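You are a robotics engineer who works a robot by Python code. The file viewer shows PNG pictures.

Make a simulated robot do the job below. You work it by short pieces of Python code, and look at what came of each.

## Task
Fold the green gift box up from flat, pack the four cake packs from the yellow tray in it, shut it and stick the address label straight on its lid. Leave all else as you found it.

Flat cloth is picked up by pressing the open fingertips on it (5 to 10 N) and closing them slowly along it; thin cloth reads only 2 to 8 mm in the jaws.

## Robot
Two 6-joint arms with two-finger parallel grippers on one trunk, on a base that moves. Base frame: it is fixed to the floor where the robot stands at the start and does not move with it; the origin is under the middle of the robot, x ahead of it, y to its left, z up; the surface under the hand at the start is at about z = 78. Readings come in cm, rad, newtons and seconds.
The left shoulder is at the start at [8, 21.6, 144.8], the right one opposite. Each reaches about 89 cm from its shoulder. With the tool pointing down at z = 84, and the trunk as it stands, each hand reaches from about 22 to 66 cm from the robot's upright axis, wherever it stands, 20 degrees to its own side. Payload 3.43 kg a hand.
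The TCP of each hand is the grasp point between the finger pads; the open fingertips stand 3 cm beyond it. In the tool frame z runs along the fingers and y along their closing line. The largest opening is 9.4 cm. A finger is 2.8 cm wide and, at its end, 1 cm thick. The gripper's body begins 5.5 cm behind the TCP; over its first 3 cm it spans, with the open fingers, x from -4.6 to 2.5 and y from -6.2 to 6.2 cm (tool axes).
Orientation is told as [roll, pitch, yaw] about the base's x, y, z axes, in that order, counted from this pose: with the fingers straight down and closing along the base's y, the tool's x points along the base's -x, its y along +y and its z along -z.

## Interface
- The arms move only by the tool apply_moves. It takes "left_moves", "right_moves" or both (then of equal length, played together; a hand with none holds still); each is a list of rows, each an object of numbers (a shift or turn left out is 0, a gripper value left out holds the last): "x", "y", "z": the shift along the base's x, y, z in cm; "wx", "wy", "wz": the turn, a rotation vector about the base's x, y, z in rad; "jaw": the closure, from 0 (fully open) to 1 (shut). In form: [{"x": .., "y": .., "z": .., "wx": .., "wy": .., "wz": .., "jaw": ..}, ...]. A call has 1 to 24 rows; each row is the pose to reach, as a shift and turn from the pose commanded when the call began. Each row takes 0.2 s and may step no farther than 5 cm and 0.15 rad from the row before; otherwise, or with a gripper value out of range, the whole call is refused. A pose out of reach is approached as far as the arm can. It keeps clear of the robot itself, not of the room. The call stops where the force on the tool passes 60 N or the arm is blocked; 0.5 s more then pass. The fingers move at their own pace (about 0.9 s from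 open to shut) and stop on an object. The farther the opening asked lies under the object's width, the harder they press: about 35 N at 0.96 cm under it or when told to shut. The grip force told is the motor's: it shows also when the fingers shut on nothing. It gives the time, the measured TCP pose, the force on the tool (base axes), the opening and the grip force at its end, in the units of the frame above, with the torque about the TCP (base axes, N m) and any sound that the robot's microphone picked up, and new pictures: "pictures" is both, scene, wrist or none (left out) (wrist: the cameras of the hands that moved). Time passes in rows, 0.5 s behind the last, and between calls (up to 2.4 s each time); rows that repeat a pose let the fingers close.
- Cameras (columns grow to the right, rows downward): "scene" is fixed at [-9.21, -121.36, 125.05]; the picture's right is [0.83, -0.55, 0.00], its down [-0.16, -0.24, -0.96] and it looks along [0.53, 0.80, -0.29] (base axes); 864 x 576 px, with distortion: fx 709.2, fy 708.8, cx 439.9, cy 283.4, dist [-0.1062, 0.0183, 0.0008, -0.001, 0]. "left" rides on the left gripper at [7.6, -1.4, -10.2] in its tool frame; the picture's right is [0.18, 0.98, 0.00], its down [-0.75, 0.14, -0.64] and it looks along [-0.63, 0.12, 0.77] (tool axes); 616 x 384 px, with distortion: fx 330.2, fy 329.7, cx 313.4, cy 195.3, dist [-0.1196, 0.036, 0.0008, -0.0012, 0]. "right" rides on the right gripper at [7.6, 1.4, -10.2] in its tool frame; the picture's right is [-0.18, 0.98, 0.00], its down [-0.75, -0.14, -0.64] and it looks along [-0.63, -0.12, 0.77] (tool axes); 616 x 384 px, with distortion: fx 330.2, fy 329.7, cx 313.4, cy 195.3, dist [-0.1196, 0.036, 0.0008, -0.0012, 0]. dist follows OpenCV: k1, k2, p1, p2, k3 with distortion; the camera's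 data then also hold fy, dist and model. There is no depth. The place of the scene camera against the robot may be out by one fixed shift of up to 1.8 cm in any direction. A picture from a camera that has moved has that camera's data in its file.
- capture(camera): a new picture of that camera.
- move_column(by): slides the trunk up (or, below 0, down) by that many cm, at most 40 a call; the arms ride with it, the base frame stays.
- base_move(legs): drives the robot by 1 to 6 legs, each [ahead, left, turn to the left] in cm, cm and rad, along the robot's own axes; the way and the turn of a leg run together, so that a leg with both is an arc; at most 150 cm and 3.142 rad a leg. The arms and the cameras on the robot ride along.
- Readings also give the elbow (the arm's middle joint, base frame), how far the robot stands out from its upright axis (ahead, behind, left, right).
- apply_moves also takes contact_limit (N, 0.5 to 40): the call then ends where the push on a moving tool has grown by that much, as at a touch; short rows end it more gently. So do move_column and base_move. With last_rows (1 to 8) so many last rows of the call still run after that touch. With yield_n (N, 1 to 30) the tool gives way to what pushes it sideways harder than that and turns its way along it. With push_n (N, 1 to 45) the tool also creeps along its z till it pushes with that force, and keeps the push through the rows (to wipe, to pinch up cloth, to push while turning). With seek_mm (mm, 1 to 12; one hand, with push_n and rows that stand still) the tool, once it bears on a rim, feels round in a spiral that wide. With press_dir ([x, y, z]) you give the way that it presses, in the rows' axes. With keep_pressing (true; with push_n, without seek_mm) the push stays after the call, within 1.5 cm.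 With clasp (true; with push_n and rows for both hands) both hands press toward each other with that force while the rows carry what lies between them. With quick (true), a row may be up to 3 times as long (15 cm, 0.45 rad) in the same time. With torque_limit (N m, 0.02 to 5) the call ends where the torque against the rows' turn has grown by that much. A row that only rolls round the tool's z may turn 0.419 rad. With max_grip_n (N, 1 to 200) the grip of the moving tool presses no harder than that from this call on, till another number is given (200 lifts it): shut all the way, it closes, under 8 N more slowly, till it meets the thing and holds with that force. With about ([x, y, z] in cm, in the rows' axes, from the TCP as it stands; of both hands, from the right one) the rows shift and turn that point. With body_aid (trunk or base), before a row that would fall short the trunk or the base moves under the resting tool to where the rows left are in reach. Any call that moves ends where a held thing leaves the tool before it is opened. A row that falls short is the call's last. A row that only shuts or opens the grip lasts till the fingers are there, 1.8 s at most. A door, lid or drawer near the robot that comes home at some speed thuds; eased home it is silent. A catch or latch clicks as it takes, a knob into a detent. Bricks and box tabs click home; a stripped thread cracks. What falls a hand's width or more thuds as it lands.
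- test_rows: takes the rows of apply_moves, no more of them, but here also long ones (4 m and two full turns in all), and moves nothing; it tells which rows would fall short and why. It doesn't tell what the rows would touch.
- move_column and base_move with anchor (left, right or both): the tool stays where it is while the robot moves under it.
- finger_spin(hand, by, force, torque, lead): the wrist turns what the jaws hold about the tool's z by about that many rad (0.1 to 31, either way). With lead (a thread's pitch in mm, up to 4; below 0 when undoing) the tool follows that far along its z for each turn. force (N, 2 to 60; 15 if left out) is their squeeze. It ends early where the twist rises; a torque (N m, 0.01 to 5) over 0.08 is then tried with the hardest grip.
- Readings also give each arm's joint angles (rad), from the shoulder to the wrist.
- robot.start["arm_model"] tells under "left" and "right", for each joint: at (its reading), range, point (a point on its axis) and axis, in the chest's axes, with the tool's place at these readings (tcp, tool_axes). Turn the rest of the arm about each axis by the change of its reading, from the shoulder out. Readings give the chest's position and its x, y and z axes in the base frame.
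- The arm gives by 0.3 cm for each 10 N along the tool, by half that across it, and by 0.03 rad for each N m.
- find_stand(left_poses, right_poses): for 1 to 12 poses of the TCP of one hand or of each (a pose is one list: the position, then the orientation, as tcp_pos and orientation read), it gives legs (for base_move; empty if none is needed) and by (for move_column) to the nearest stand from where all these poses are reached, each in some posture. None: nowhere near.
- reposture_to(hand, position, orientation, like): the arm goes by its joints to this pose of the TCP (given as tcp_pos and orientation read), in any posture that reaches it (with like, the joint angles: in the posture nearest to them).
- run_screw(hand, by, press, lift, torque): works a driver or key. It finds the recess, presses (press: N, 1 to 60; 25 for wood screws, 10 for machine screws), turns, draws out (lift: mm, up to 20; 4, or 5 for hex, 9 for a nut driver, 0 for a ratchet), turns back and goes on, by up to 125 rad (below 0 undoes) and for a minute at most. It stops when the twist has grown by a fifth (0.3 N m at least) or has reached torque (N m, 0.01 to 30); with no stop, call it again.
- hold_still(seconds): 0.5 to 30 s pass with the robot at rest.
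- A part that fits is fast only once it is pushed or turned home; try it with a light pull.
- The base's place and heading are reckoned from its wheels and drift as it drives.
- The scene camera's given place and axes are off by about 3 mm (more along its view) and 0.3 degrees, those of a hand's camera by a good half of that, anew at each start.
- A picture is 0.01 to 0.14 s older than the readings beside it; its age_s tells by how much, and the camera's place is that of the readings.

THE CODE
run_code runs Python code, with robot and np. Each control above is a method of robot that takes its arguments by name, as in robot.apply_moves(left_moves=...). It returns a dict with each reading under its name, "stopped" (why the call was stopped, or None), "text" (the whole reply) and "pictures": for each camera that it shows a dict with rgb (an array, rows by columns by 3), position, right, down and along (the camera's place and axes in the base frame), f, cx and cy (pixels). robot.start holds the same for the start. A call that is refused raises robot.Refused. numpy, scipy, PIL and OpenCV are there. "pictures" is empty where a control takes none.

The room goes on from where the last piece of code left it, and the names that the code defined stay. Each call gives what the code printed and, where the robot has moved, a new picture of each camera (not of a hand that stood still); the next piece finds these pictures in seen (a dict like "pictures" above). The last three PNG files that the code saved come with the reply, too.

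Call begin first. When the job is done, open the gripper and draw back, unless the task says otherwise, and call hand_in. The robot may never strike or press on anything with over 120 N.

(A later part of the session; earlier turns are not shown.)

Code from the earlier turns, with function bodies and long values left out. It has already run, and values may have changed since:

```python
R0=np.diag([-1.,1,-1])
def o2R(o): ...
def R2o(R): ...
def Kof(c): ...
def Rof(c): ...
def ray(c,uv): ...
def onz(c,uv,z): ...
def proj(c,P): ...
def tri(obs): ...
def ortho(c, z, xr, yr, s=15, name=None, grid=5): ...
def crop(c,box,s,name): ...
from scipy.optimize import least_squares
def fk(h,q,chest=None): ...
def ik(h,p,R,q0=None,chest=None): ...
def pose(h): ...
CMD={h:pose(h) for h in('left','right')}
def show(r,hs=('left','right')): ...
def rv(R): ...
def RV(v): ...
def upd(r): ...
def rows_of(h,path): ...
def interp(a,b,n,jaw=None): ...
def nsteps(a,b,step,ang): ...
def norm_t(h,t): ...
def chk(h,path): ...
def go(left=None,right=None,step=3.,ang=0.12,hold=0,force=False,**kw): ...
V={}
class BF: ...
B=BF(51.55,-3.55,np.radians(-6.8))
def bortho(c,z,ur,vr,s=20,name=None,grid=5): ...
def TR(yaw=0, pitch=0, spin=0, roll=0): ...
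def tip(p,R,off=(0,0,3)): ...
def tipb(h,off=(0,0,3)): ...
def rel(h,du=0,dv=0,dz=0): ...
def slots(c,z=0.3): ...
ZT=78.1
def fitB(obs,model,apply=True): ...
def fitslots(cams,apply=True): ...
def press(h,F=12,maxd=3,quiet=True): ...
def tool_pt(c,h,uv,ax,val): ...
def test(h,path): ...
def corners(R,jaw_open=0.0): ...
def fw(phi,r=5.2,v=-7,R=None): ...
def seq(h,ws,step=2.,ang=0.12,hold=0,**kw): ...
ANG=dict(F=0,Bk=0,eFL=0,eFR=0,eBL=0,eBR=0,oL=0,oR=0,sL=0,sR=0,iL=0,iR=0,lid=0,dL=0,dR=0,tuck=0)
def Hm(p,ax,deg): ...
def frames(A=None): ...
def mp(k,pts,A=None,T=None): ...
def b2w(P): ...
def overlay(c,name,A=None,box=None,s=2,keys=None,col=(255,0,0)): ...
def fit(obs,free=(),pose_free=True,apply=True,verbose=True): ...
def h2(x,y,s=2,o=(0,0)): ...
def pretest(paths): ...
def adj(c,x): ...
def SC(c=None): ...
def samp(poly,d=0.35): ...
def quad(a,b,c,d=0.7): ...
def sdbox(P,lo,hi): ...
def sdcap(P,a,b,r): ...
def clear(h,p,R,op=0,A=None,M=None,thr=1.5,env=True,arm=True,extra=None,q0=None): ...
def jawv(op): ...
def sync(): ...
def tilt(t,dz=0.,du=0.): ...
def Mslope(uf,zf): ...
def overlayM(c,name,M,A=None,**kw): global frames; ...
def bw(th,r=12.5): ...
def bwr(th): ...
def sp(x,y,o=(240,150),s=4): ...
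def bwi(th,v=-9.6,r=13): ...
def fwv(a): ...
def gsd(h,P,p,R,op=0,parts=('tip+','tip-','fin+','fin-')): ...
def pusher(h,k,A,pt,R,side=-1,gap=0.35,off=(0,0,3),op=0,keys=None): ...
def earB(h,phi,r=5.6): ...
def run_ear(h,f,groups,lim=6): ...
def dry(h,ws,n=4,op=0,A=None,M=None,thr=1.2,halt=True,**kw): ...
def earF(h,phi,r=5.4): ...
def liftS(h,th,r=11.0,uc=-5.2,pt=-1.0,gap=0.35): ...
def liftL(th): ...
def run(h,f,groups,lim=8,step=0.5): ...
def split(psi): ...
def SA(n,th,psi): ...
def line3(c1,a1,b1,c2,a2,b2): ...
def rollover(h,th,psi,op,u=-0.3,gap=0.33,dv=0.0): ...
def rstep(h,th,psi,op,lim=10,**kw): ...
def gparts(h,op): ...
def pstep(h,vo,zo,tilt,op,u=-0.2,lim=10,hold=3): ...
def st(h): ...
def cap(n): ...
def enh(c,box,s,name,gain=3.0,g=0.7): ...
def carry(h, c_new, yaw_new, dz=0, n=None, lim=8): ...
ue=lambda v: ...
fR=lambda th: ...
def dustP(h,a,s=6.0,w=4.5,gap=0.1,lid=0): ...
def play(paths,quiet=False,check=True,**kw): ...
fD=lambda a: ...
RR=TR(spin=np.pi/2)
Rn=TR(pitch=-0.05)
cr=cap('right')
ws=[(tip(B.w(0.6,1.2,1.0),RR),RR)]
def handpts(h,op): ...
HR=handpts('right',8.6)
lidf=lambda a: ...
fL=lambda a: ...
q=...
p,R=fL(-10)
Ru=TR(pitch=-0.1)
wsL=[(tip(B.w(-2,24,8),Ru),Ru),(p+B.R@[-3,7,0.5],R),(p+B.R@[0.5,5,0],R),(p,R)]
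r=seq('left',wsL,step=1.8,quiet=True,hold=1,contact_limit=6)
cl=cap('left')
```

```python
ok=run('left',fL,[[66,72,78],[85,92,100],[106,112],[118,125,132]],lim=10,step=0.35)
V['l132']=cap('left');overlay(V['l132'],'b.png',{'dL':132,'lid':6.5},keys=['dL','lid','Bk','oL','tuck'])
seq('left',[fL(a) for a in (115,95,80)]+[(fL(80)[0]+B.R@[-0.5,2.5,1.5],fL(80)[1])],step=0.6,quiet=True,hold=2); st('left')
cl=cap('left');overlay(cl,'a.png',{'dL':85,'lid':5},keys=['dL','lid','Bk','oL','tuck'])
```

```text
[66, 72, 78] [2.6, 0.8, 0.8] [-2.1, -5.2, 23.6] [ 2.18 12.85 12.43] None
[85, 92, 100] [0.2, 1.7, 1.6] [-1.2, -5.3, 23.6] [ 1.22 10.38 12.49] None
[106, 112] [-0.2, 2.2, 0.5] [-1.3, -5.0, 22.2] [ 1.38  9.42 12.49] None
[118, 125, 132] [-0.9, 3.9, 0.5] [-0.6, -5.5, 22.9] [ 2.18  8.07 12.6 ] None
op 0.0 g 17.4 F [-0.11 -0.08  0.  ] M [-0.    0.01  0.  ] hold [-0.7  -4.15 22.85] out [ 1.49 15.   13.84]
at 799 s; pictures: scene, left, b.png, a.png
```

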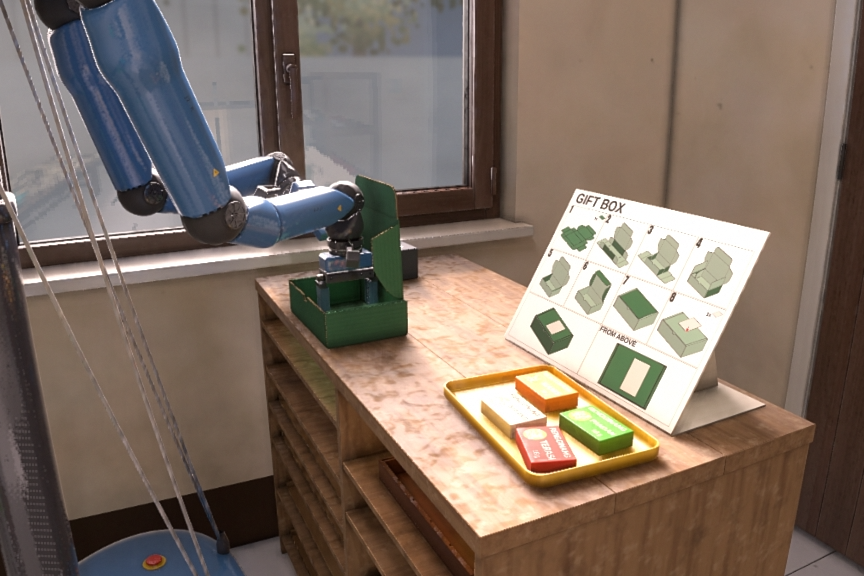

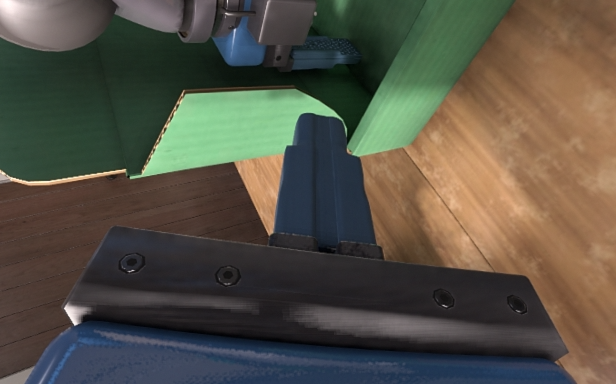

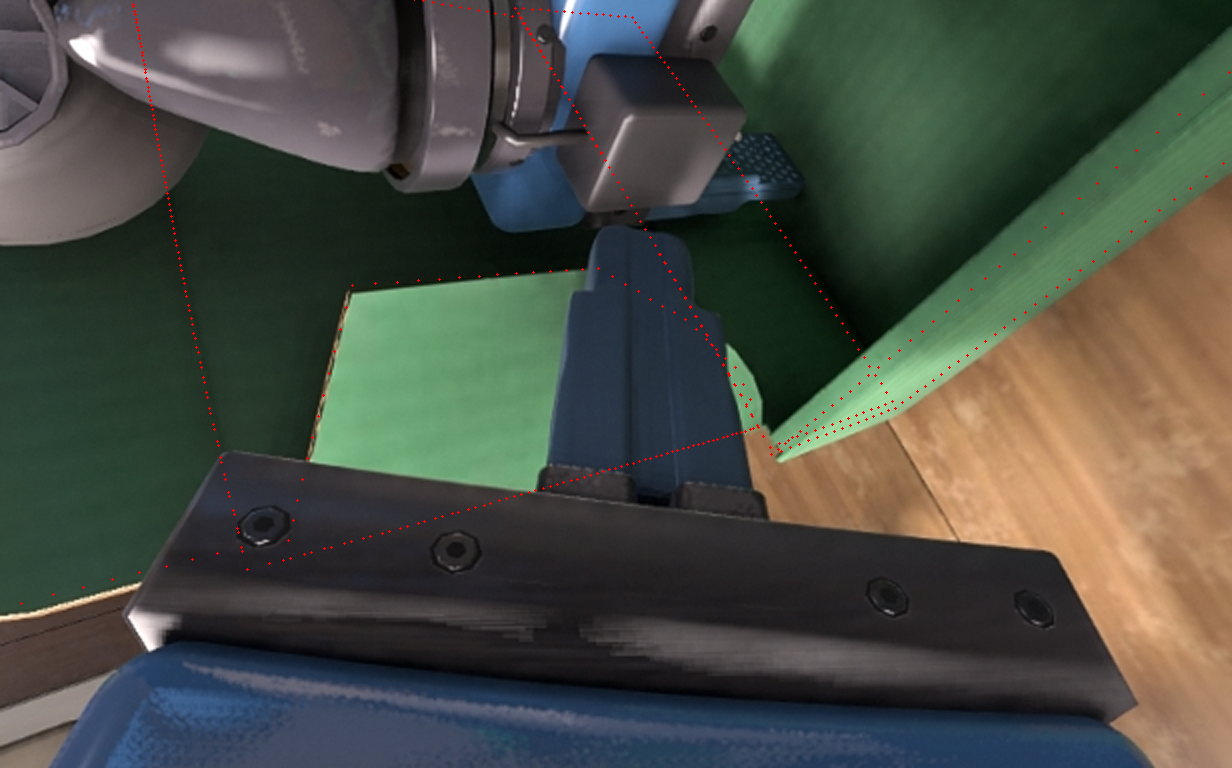

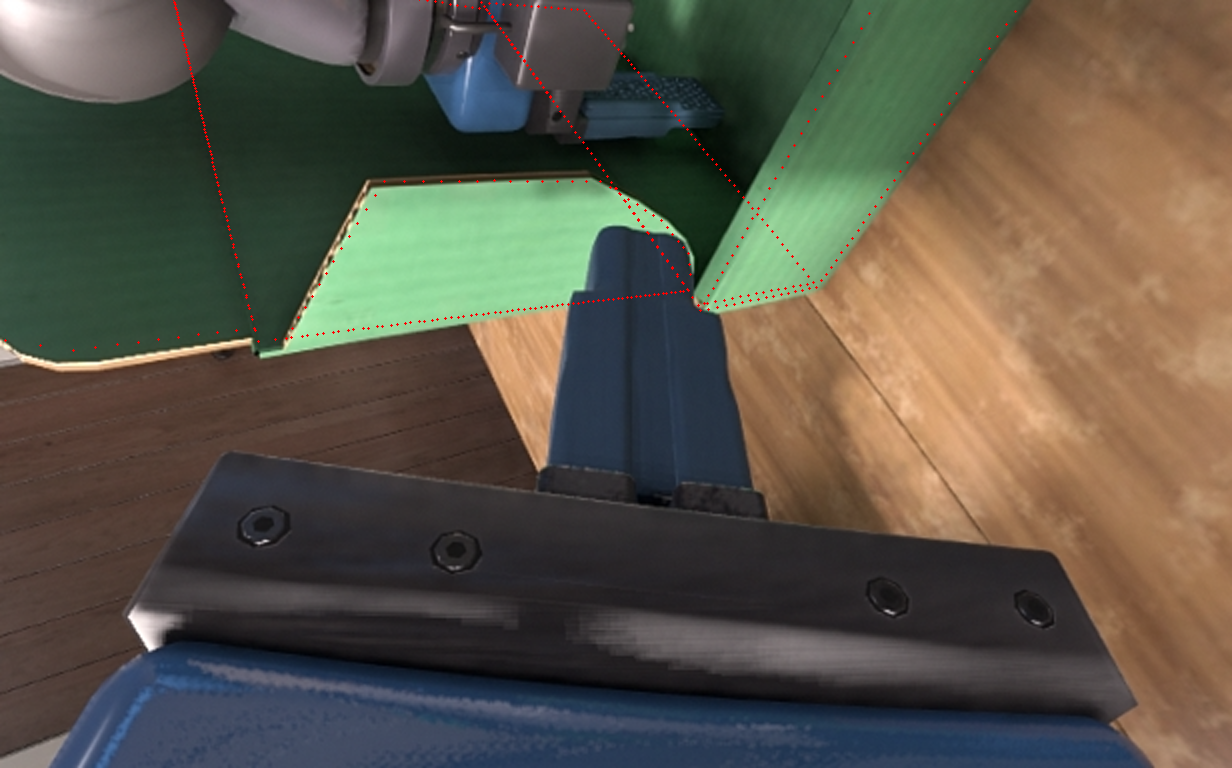

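```python
ANG['dL']=87
fit([(cl,'dL',(26.6,16.35),h2(369,184)),(cl,'dL',(20.8,16.35),h2(590,175)),(cl,'lid',(29.2,10.85),h2(256,350)),(cl,'tuck',(33.3,10.35),h2(63,366))],free=['dL','lid'],pose_free=False)
Ru=TR(pitch=-0.25)
seq('left',[(rel('left',du=-3,dv=5),),(tip(B.w(-2,25,7),Ru),Ru)],quiet=True,hold=1,contact_limit=6)
seq('right',[(rel('right',dz=1.9),)],step=0.5,quiet=True,hold=1); sync()
seq('right',[(tip(B.w(-0.9,1.5,2.5),RR),RR)],step=0.6,quiet=True,hold=1,contact_limit=4); st('right')
r=upd(robot.move_column(by=6.5,contact_limit=5)); r=upd(robot.hold_still(seconds=0.5)); sync(); print(r['chest position'],tipb('left'),tipb('right'))
ws=[(tip(B.w(-4.5,1.5,9.5),RR),RR),(tip(B.w(-6.5,0,9.8),Rn),Rn),(tip(B.w(-7,-18,10),Rn),Rn),(tip(B.w(-2,-28,13),Rn),Rn)]
dry('right',ws,n=5,op=8.6); seq('right',ws,quiet=True,hold=1); st('right')
R=TR(pitch=-0.05)
go(left=(tip(B.w(6,26,13),R),R,jawv(9.3)),quiet=True,hold=5)
V['lab1']=cap('left'); crop(V['lab1'],(0,0,616,384),2,'a.png')
```

```text
dpose [0. 0.] 0.0 {'dL': 88.9, 'lid': 3.4} res [1.3 1.7 1.5 7.8] B0 [-4.3  0.2] 0.0
op 8.54 g 0.1 F [0.27 0.23 0.  ] M [0.01 0.01 0.03] hold [ 0.33 -0.26 -0.3 ] out [3.4  1.56 2.59] 
[-0.45, -0.46, 144.94] [-1.87 25.03 13.39] [-0.78  1.54  9.01]
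op 8.54 g 0.1 F [ 0.12  0.72 -1.4 ] M [0.01 0.01 0.  ] hold [-0.17 -0.22  0.4 ] out [ -2.15 -32.3   12.97]
at 821 s; pictures: scene, right, left, a.png
```

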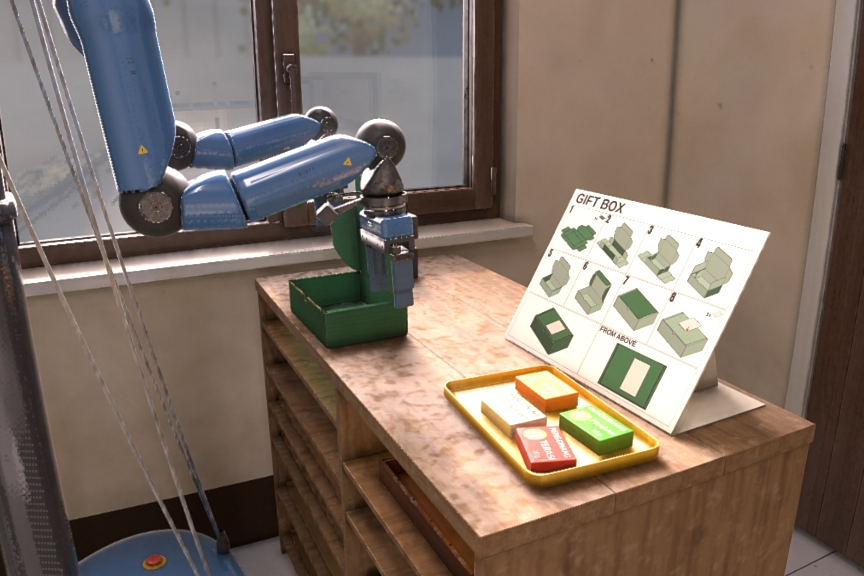

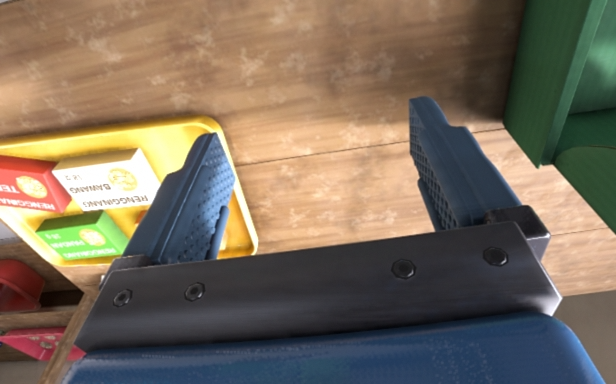

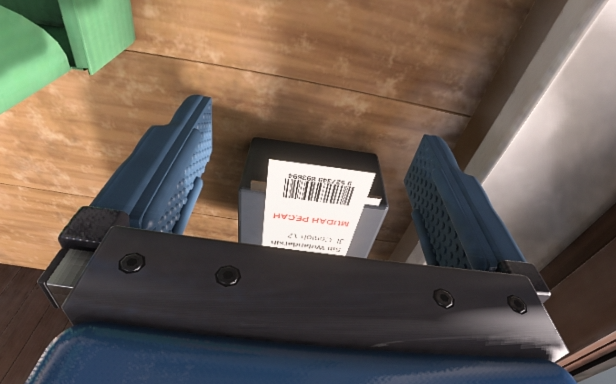

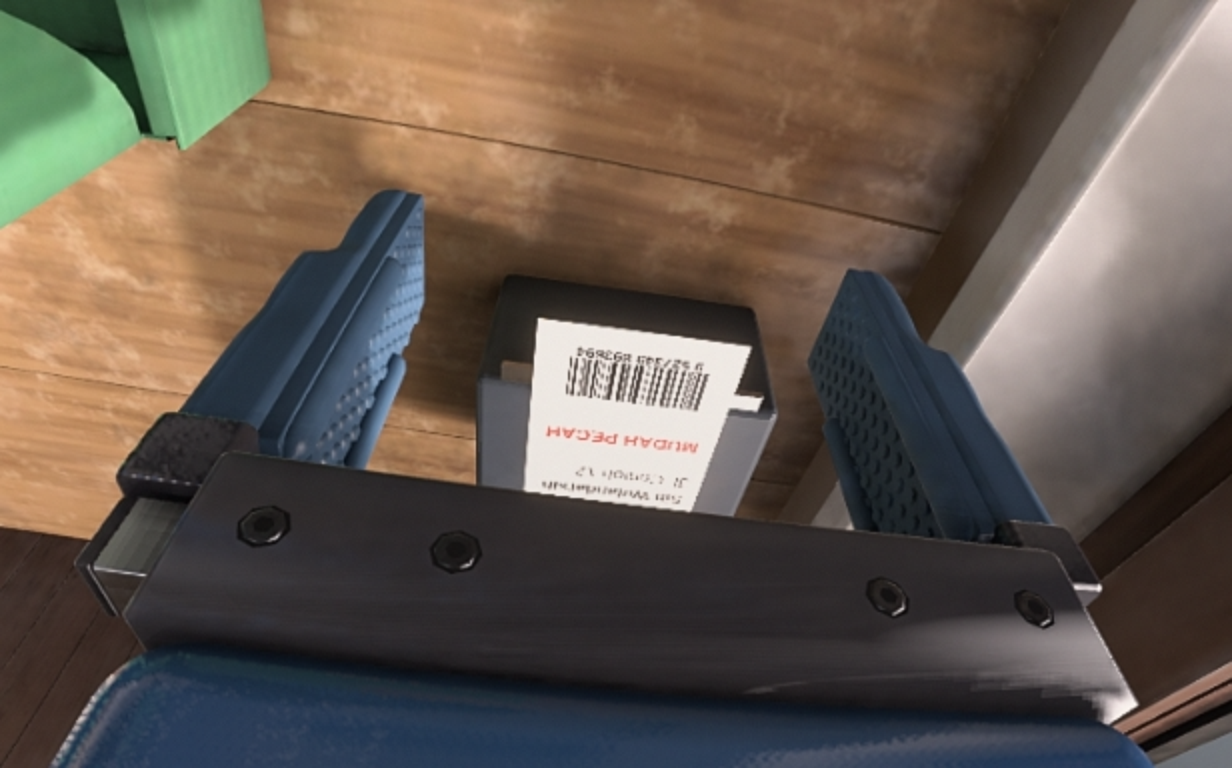

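```python
R=TR(pitch=-0.2)
go(left=(tip(B.w(16,27,14),R),R),quiet=True,hold=3)
V['lab2']=cap('left'); crop(V['lab2'],(0,0,616,384),2,'a.png')
R=TR(pitch=-0.75)
go(left=(tip(B.w(8,27,10.5),R),R),quiet=True,hold=3)
V['lab3']=cap('left'); crop(V['lab3'],(0,0,616,384),2,'b.png')
ortho(V['lab2'],85.1,(56,80),(12,34),s=40,name='c.png',grid=2)
```

```text
at 825 s; pictures: scene, left, a.png, b.png, c.png
```

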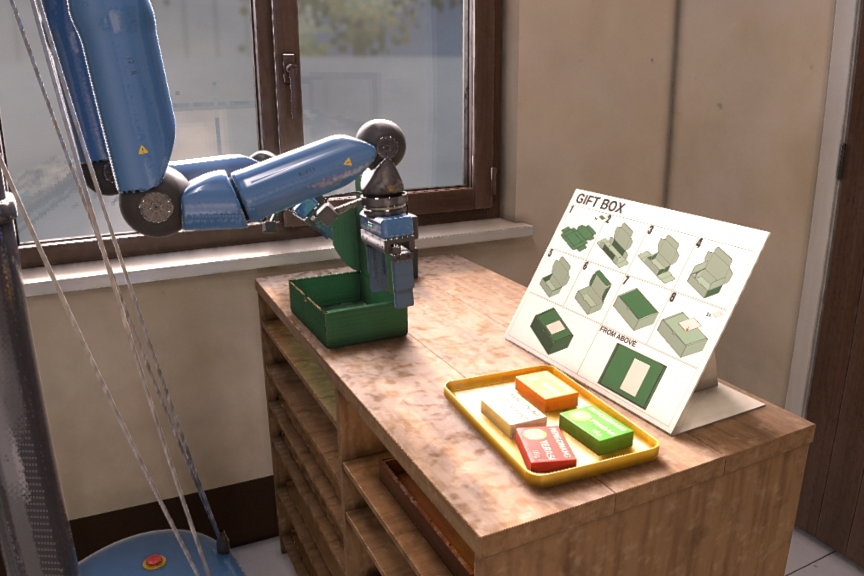

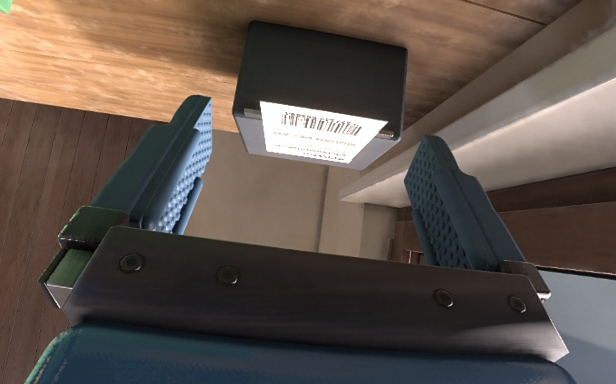

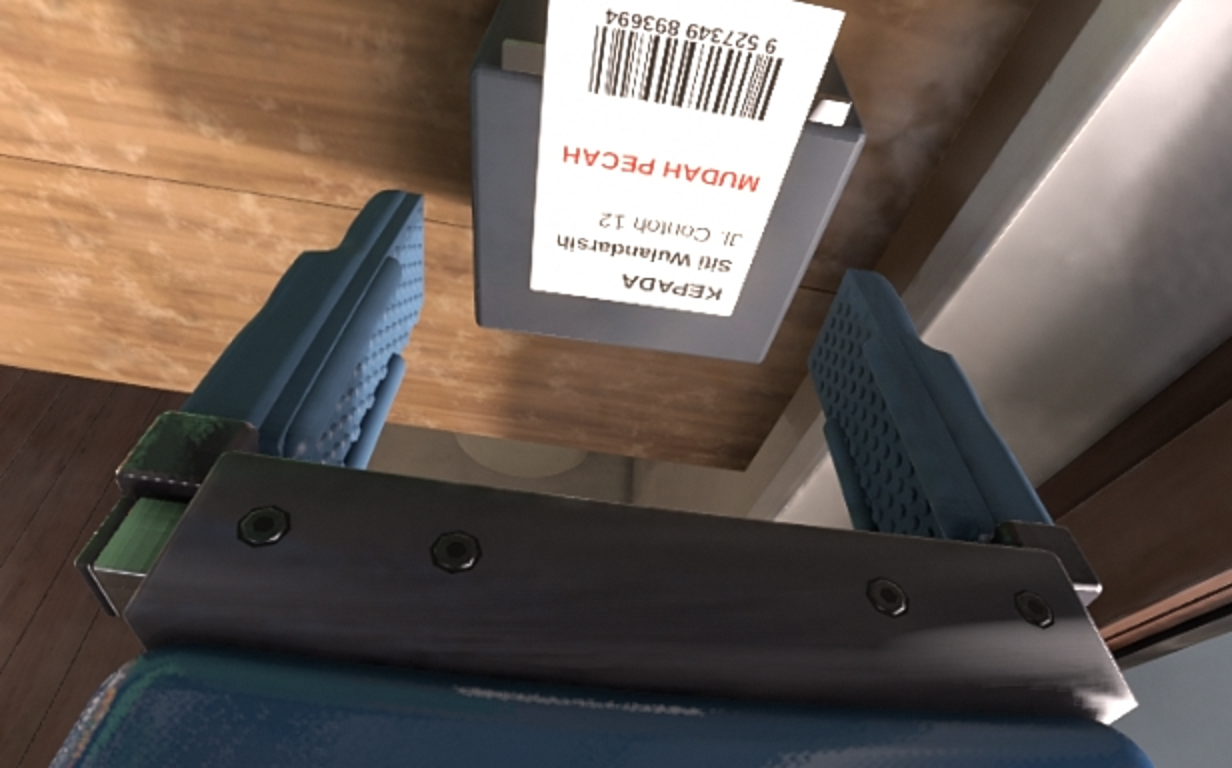

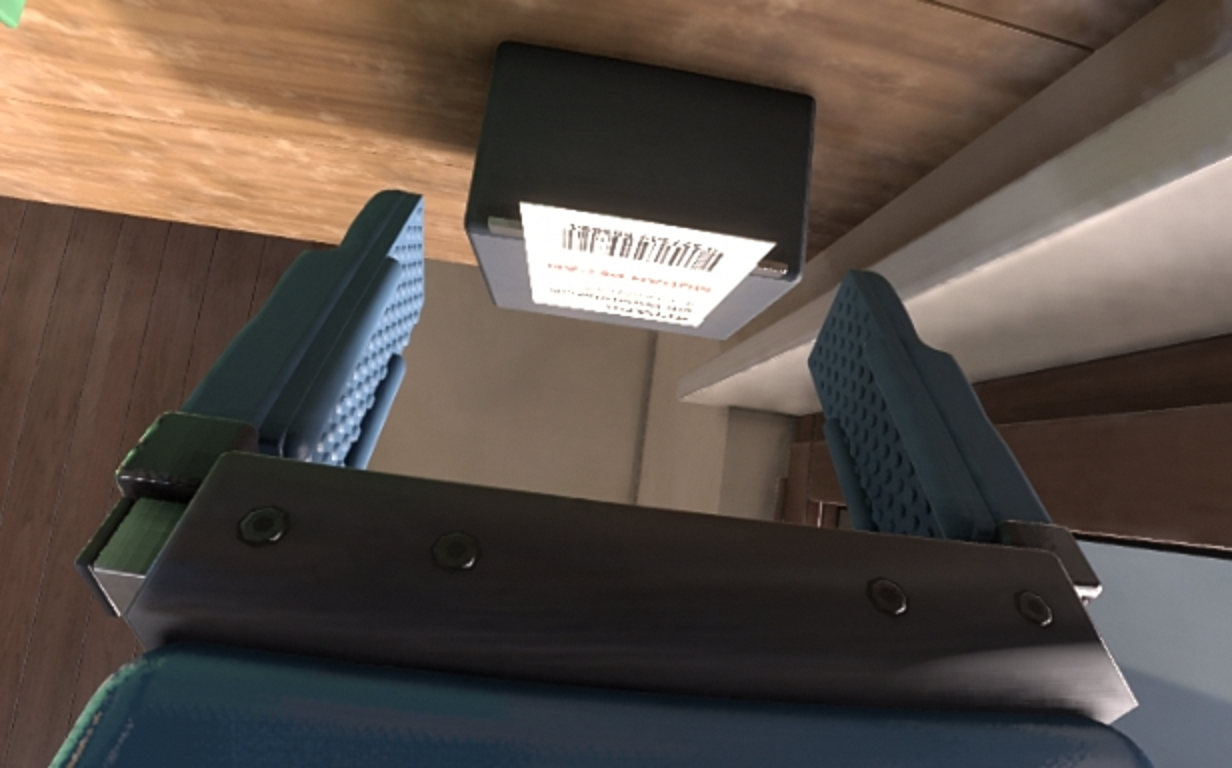

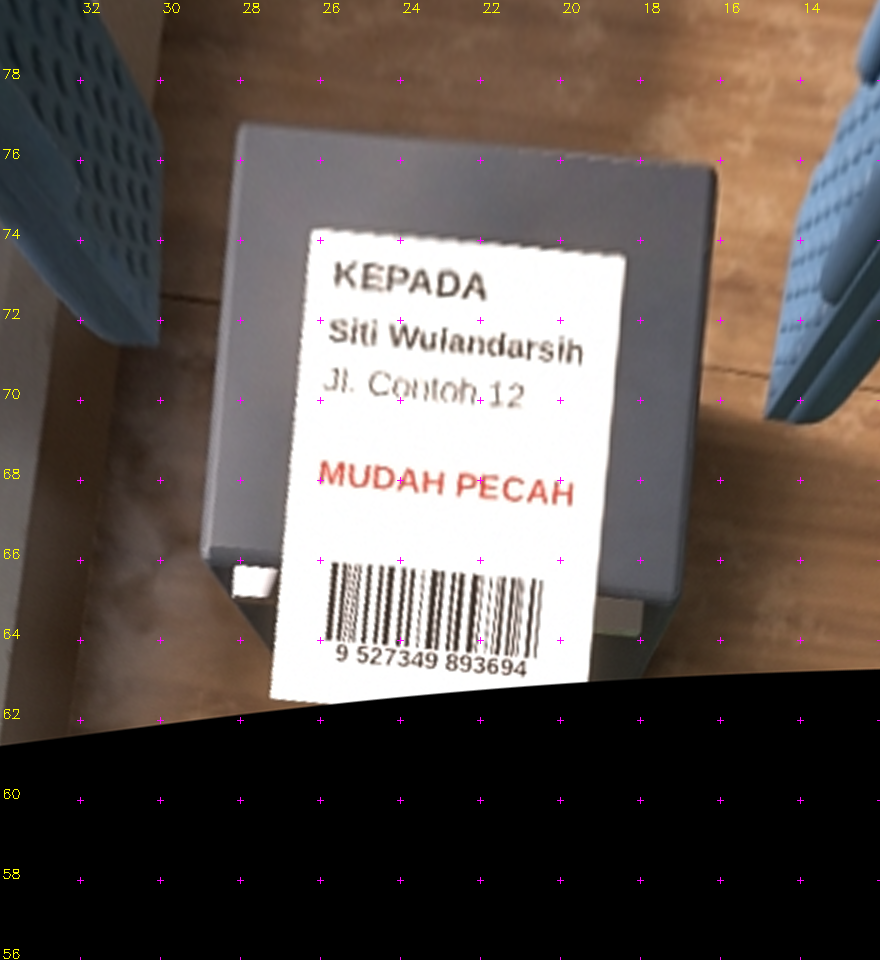

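```python
L={'nR':[(V['lab1'],h2(537.5,318)),(V['lab3'],h2(520,202))],
   'nL':[(V['lab1'],h2(751,346.5)),(V['lab2'],h2(845,11)),(V['lab3'],h2(776,242))],
   'fR':[(V['lab2'],h2(531,290)),(V['lab3'],h2(533,302))],
   'fL':[(V['lab2'],h2(732,315)),(V['lab3'],h2(696,326))],
   'lipL':[(V['lab1'],h2(762,398)),(V['lab2'],h2(851,103)),(V['lab3'],h2(787,263))],
   'lipR':[(V['lab1'],h2(502,361)),(V['lab2'],h2(503,40)),(V['lab3'],h2(488,217))]}
for k,o in L.items():
    try: print(k,tri(o))
    except Exception as e: print(k,tri([a for a,b in o],[b for a,b in o]))
```

```text
nR (array([61.69, 19.42, 85.63]), [array([0.3, 0.1]), array([-0.3, -0.1])])
nL (array([62.38, 27.03, 85.59]), [array([ 0.6, -0.2]), array([-1.4,  0. ]), array([0.5, 0.3])])
fR (array([73.17, 18.45, 85.6 ]), [array([-0.8, -0.1]), array([0.7, 0.1])])
fL (array([73.67, 26.05, 85.65]), [array([-1.2, -0.2]), array([1. , 0.3])])
lipL (array([65.11, 28.06, 85.22]), [array([ 0.6, -0.9]), array([-1.9,  0.7]), array([0.8, 0.9])])
lipR (array([64.05, 18.01, 85.28]), [array([0.4, 0.3]), array([-0.8, -0.3]), array([ 0.3, -0.1])])
at 825 s; pictures: none, as the robot has not moved
```

```python
LAB={k:tri(o)[0] for k,o in L.items()}
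R=RV([0,-0.1,0])@R0
go(left=(np.array([45,28,94.]),R,1.0),quiet=True)
go(left=(np.array([32,36,95.]),R,1.0),right=(np.array([40,-30,94.]),R,jawv(9.3)),quiet=True,hold=1)
r=upd(robot.base_move(legs=[[0,-18,0]])); r=upd(robot.hold_still(seconds=0.7)); sync(); print(r['robot x, y, heading'],r['chest position'],tipb('left'),pose('right')[0])
R=RV([0,0,-0.1])@R0
go(right=(np.array([46,-57,96.]),R),quiet=True,hold=4)
V['t1']=cap('right'); crop(V['t1'],(0,0,616,384),2,'a.png')
ortho(V['t1'],ZT+3.0,(36,68),(-76,-38),s=28,name='b.png',grid=2)
```

```text
[-0.26, -18.54, -0.001] [-0.38, -18.31, 144.87] [-17.59  18.78  13.95] [ 39.93 -47.91  94.03]
at 834 s; pictures: scene, right, left, a.png, b.png
```

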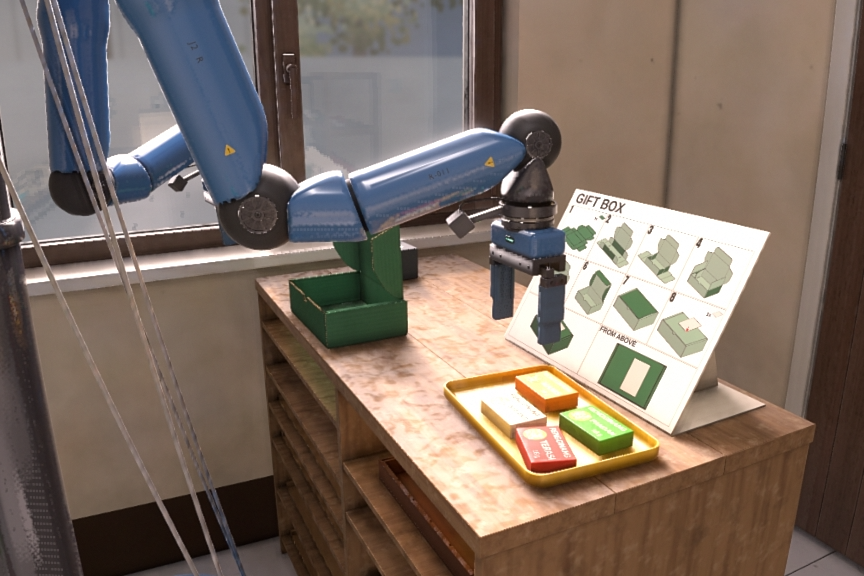

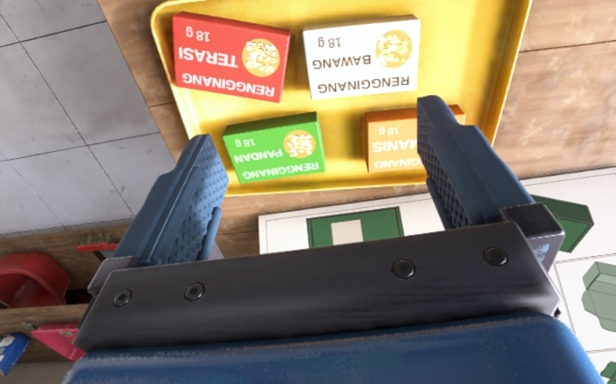

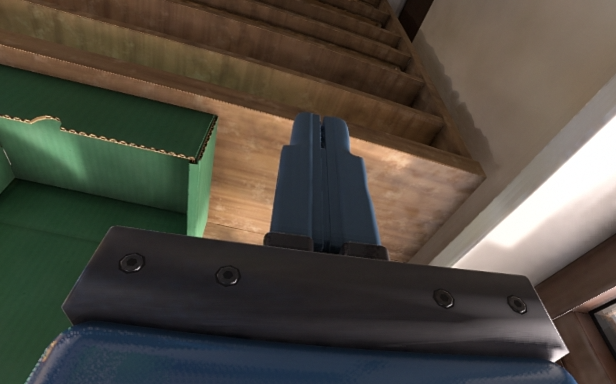

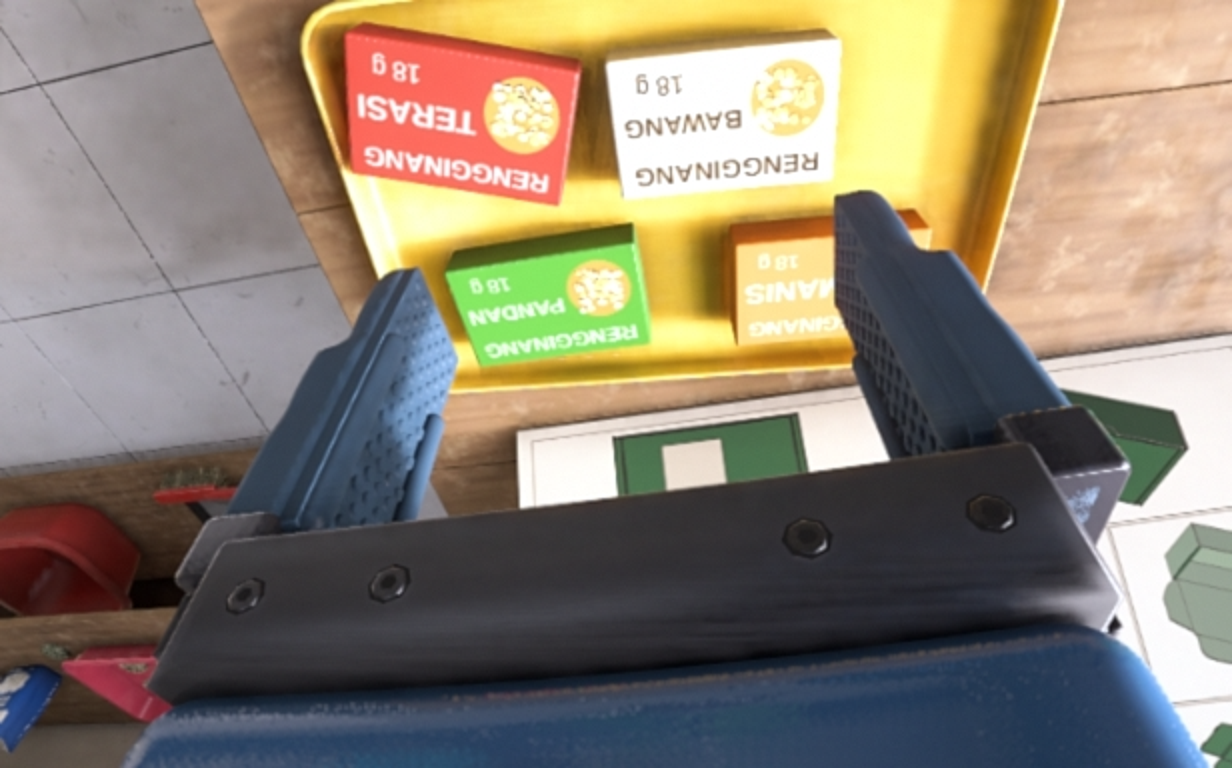

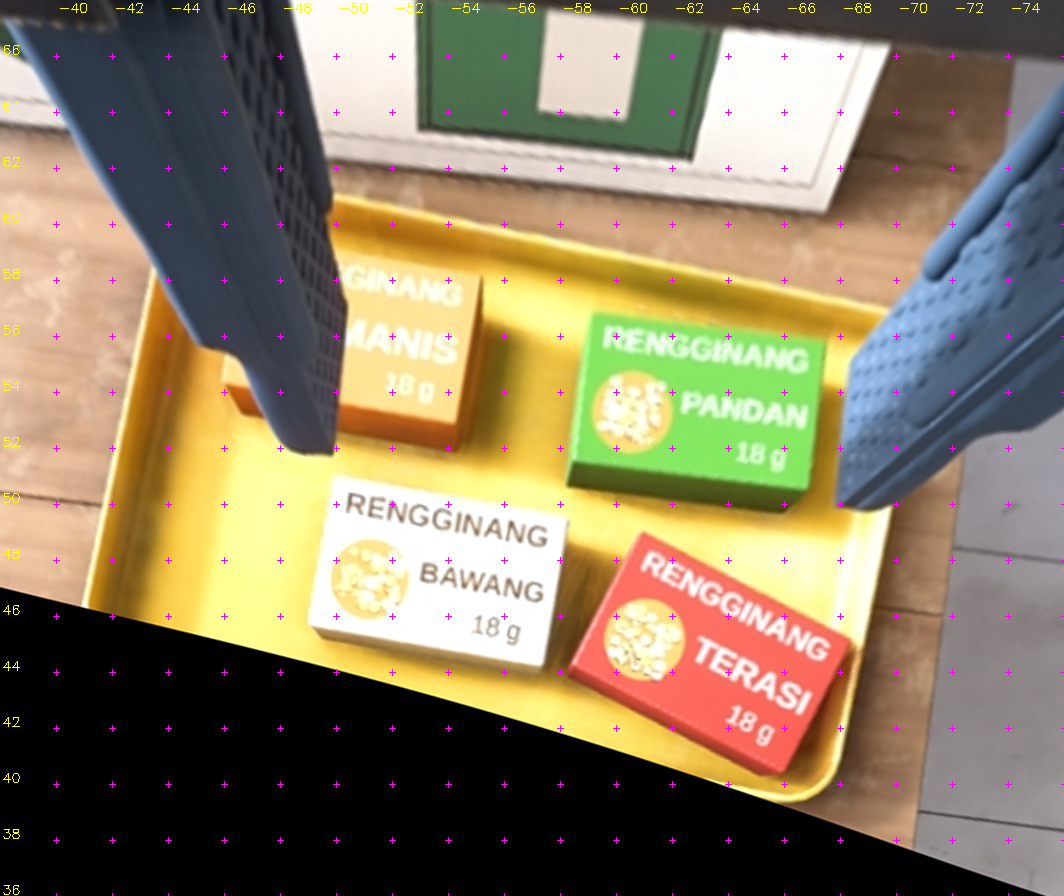

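```python
R=RV([0,0,-0.1])@R0
go(right=(np.array([53,-53,93.]),R),quiet=True,hold=3)
V['t2']=cap('right'); crop(V['t2'],(0,0,616,384),2,'a.png')
R=RV([0,0,-0.12+np.pi/2])@R0
go(right=(np.array([50,-54,95.]),R),quiet=True,hold=3,ang=0.14)
V['t3']=cap('right'); crop(V['t3'],(0,0,616,384),2,'b.png')
```

```text
at 838 s; pictures: scene, right, a.png, b.png
```

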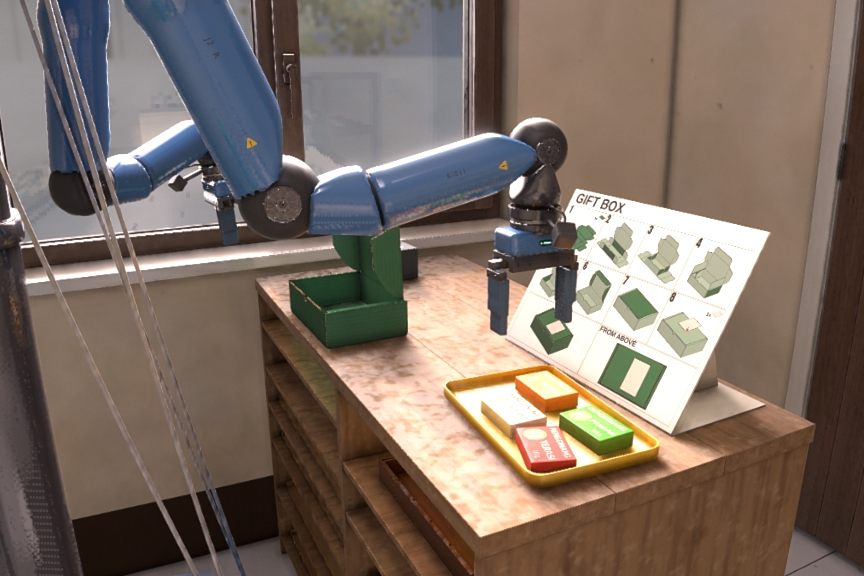

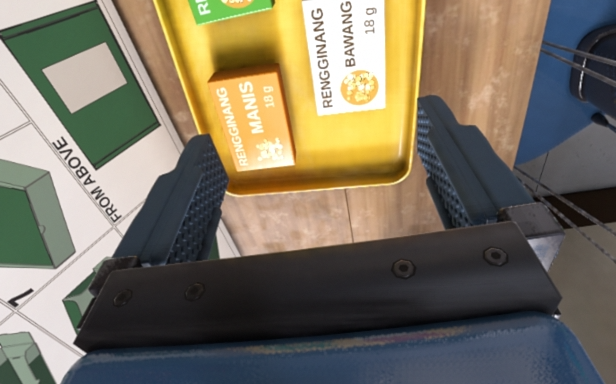

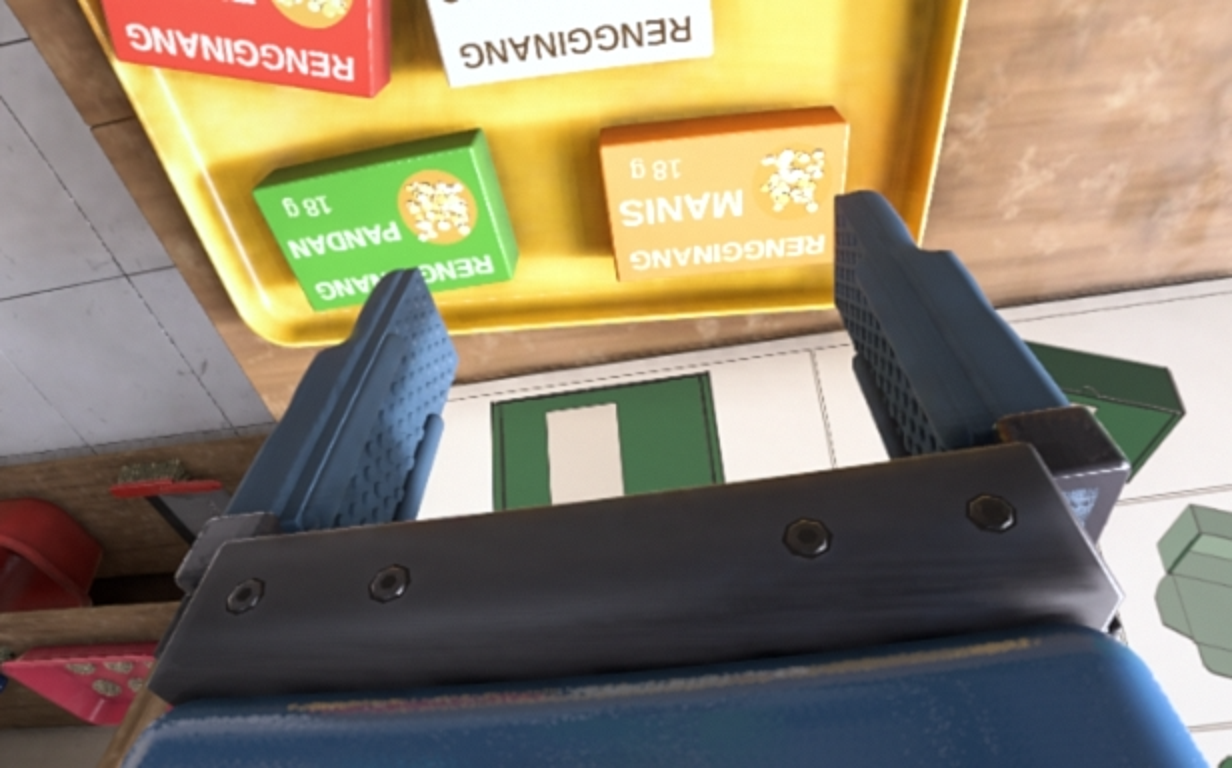

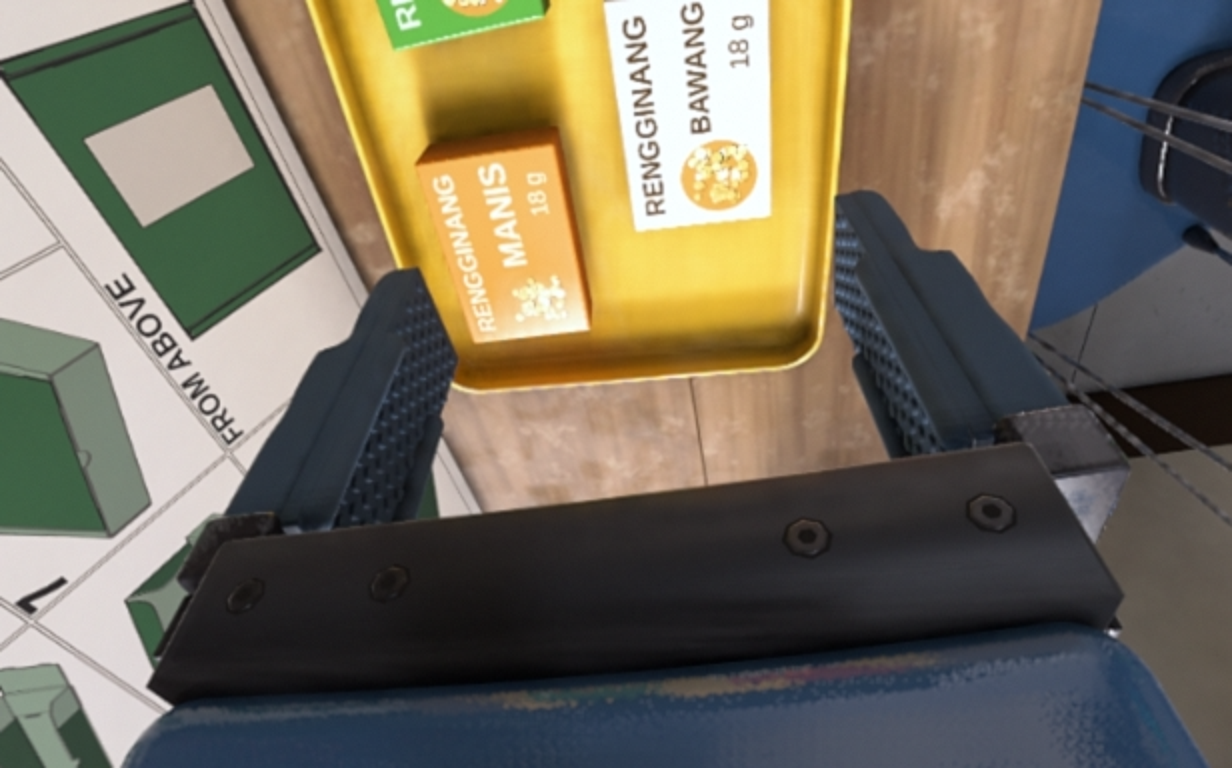

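```python
t1,t2,t3=V['t1'],V['t2'],V['t3']
OB={'white':{'nr':[(t1,(605,62))],'nl':[(t1,(840,38)),(t3,(770,216))],'fl':[(t1,(832,181)),(t2,(714,55)),(t3,(635,231))],'fr':[(t1,(623,199)),(t2,(451,87)),(t3,(605,1))]},
'orange':{'nr':[(t1,(734,244)),(t2,(600,145)),(t3,(556,142))],'nl':[(t2,(849,121)),(t3,(590,330))],'fl':[(t3,(474,343))],'fr':[(t1,(738,345)),(t2,(618,281)),(t3,(417,161))]},
'green':{'nr':[(t1,(446,270)),(t2,(253,190))],'nl':[(t1,(633,243)),(t2,(470,148)),(t3,(545,17))],'fl':[(t1,(650,343)),(t2,(511,278)),(t3,(395,49))],'fr':[(t1,(481,366)),(t2,(314,311))]},
'red':{'nr':[(t1,(345,35))],'nl':[(t1,(581,70))],'fl':[(t1,(558,206)),(t2,(371,97))],'fr':[(t1,(353,172)),(t2,(117,59))]}}
for n,d in OB.items():
    for k,o in d.items():
        if len(o)>1: print(n,k,tri([(c,h2(*p)) for c,p in o])[0].round(2))
SG={'nr':(-1,-1),'nl':(-1,1),'fl':(1,1),'fr':(1,-1)}
def res(x):
    out=[]
    for i,(n,d) in enumerate(OB.items()):
        cx,cy,a=x[3+3*i:6+3*i]
        for k,o in d.items():
            P=np.array([cx,cy,x[2]])+RV([0,0,a])@[SG[k][0]*x[0]/2,SG[k][1]*x[1]/2,0]
            for c,p in o: out+=list(proj(c,P)[0]-h2(*p))
    return out
s=least_squares(res,[5.4,8.4,81,47.5,-53.6,-0.18,56,-50.5,-0.15,53.7,-62.8,-0.1,44.8,-63.3,-0.5],loss='soft_l1'); print(s.x.round(2),np.abs(s.fun).max())
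PK={n:s.x[3+3*i:6+3*i] for i,n in enumerate(OB)}; PW,PL,PZ=s.x[:3]
print('tray floor',tri([(t2,h2(834,107)),(t3,h2(592,315))])[0], tri([(t1,h2(632,225)),(t2,h2(481,129))])[0])
ortho(t1,PZ,(36,68),(-76,-38),s=28,name='b.png',grid=2)
```

```text
white nl [ 45.64 -49.02  81.26]
white fl [ 51.07 -49.86  81.13]
white fr [ 49.55 -58.24  81.06]
orange nr [ 52.82 -54.23  81.09]
orange nl [ 54.34 -45.89  81.21]
orange fr [ 58.14 -55.15  81.08]
green nr [ 50.79 -67.04  80.45]
green nl [ 51.58 -58.41  81.17]
green fl [ 56.9  -59.11  81.03]
green fr [ 56.1  -67.64  80.73]
red fl [ 49.22 -61.02  80.69]
red fr [ 45.28 -68.56  80.72]
[  5.41   8.51  80.97  47.67 -53.59  -0.17  56.31 -50.48  -0.17  53.8  -62.96  -0.12  44.8  -63.42  -0.47] 2.6115921583815975
tray floor [ 54.14 -46.11  80.32] [ 51.9  -58.55  78.62]
at 838 s; pictures: b.png
```

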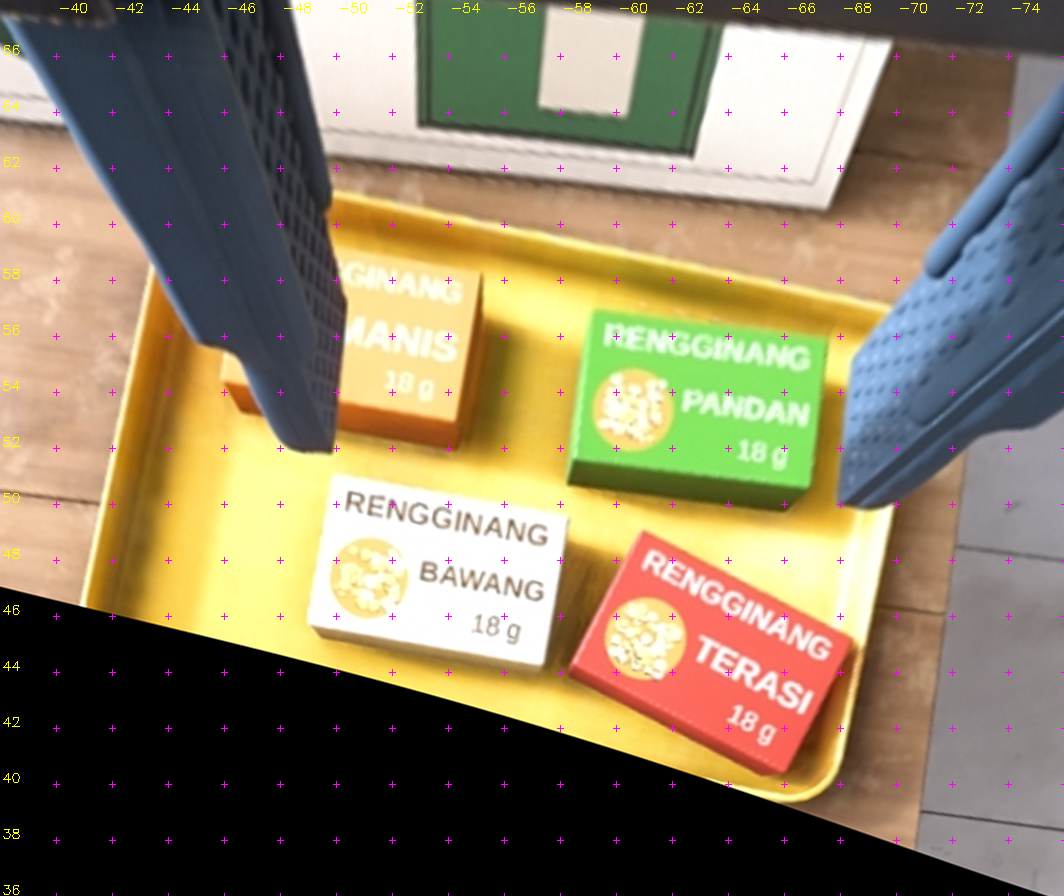

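```python
go(right=(np.array([47,-56,99.]),None),left=(CMD['left'][0]+[0,0,2],),quiet=True)
r=upd(robot.base_move(legs=[[0,4.5,0]])); r=upd(robot.move_column(by=-7)); r=upd(robot.hold_still(seconds=0.7)); sync(); print(r['robot x, y, heading'],r['chest position'],tipb('left'),pose('right')[0])
def pkR(a,sp): return RV([0,0,a+sp*np.pi/2])@R0
for n,sp in (('white',1),('orange',1),('green',-1),('red',-1),('green',1),('red',1)):
    R=pkR(PK[n][2],sp); p=tip([PK[n][0],PK[n][1],79.3],R); q,e=ik('right',p,R); print(n,sp,q.round(2),round(e,2),clear('right',p,R,6.6,thr=3))
for u,v,sp in ((0.3,4.6,1),(0.3,-4.6,-1),(-2.3,4.6,1),(-2.3,-4.6,-1)):
    R=TR(spin=sp*np.pi/2)
    for z in (1.1,9.3):
        p=tip(B.w(u,v,z),R); q,e=ik('right',p,R); print(u,v,z,q.round(2),round(e,2),clear('right',p,R,6.2,thr=1.5))
```

```text
[-0.62, -13.77, -0.001] [-0.37, -13.96, 137.77] [-18.02  23.1    9.  ] [ 47.03 -51.54  91.93]
white 1 [ 0.42  0.23  0.    1.44 -0.   -1.67 -1.82] 0.0 {'tray': (-0.27, 'tip+'), 'table': (1.2, 'tip+')}
orange 1 [ 0.3   0.45  0.    1.11 -0.   -1.56 -1.69] 0.0 {'tray': (-0.41, 'tip+'), 'table': (1.2, 'tip+')}
green -1 [ 0.54  0.56  0.    0.93 -0.   -1.49  1.15] 0.0 {'tray': (-0.49, 'tip-'), 'table': (1.2, 'tip+')}
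red -1 [ 0.77  0.3   0.    1.31 -2.86  1.62 -1.85] 5.58 {'tray': (-0.48, 'tip+'), 'table': (1.2, 'tip+'), 'IK': 5.6}
green 1 [ 0.54  0.56  0.    0.93 -0.   -1.49 -1.99] 0.0 {'tray': (-0.49, 'tip+'), 'table': (1.2, 'tip+')}
red 1 [ 0.64  0.31  0.    1.33 -0.   -1.64 -1.74] 0.0 {'tray': (-0.48, 'tip-'), 'table': (1.2, 'tip+')}
0.3 4.6 1.1 [-0.74  0.62  0.    0.82  0.   -1.44 -0.71] 0.0 {'bot': (1.02, 'tip+'), 'lid': (0.65, 'body'), 'tuck': (1.48, 'fore'), 'table': (1.1, 'tip+')}
0.3 4.6 9.3 [-0.74  0.59  0.    1.14  0.   -1.72 -0.71] 0.0 {'lid': (0.26, 'body'), 'tuck': (0.16, 'body')}
0.3 -4.6 1.1 [-0.62  0.37  0.    1.23  0.   -1.6   2.31] 0.0 {'bot': (1.02, 'tip+'), 'lid': (0.65, 'body'), 'tuck': (1.48, 'fore'), 'table': (1.1, 'tip+')}
0.3 -4.6 9.3 [-0.62  0.38  0.    1.47  0.   -1.85  2.31] 0.0 {'lid': (0.26, 'body'), 'tuck': (0.16, 'body')}
-2.3 4.6 1.1 [-0.78  0.55  0.    0.94  0.   -1.49 -0.67] 0.0 {'bot': (1.02, 'tip+'), 'F': (0.7, 'fin+'), 'table': (1.1, 'tip+')}
-2.3 4.6 9.3 [-0.78  0.53  0.    1.23  0.   -1.76 -0.67] 0.0 {}
-2.3 -4.6 1.1 [-0.65  0.31  0.    1.32  0.   -1.63  2.34] 0.0 {'bot': (1.02, 'tip+'), 'F': (0.7, 'fin-'), 'table': (1.1, 'tip+')}
-2.3 -4.6 9.3 [-0.65  0.33  0.    1.55  0.   -1.88  2.34] 0.0 {}
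at 843 s; pictures: scene, right, left
```

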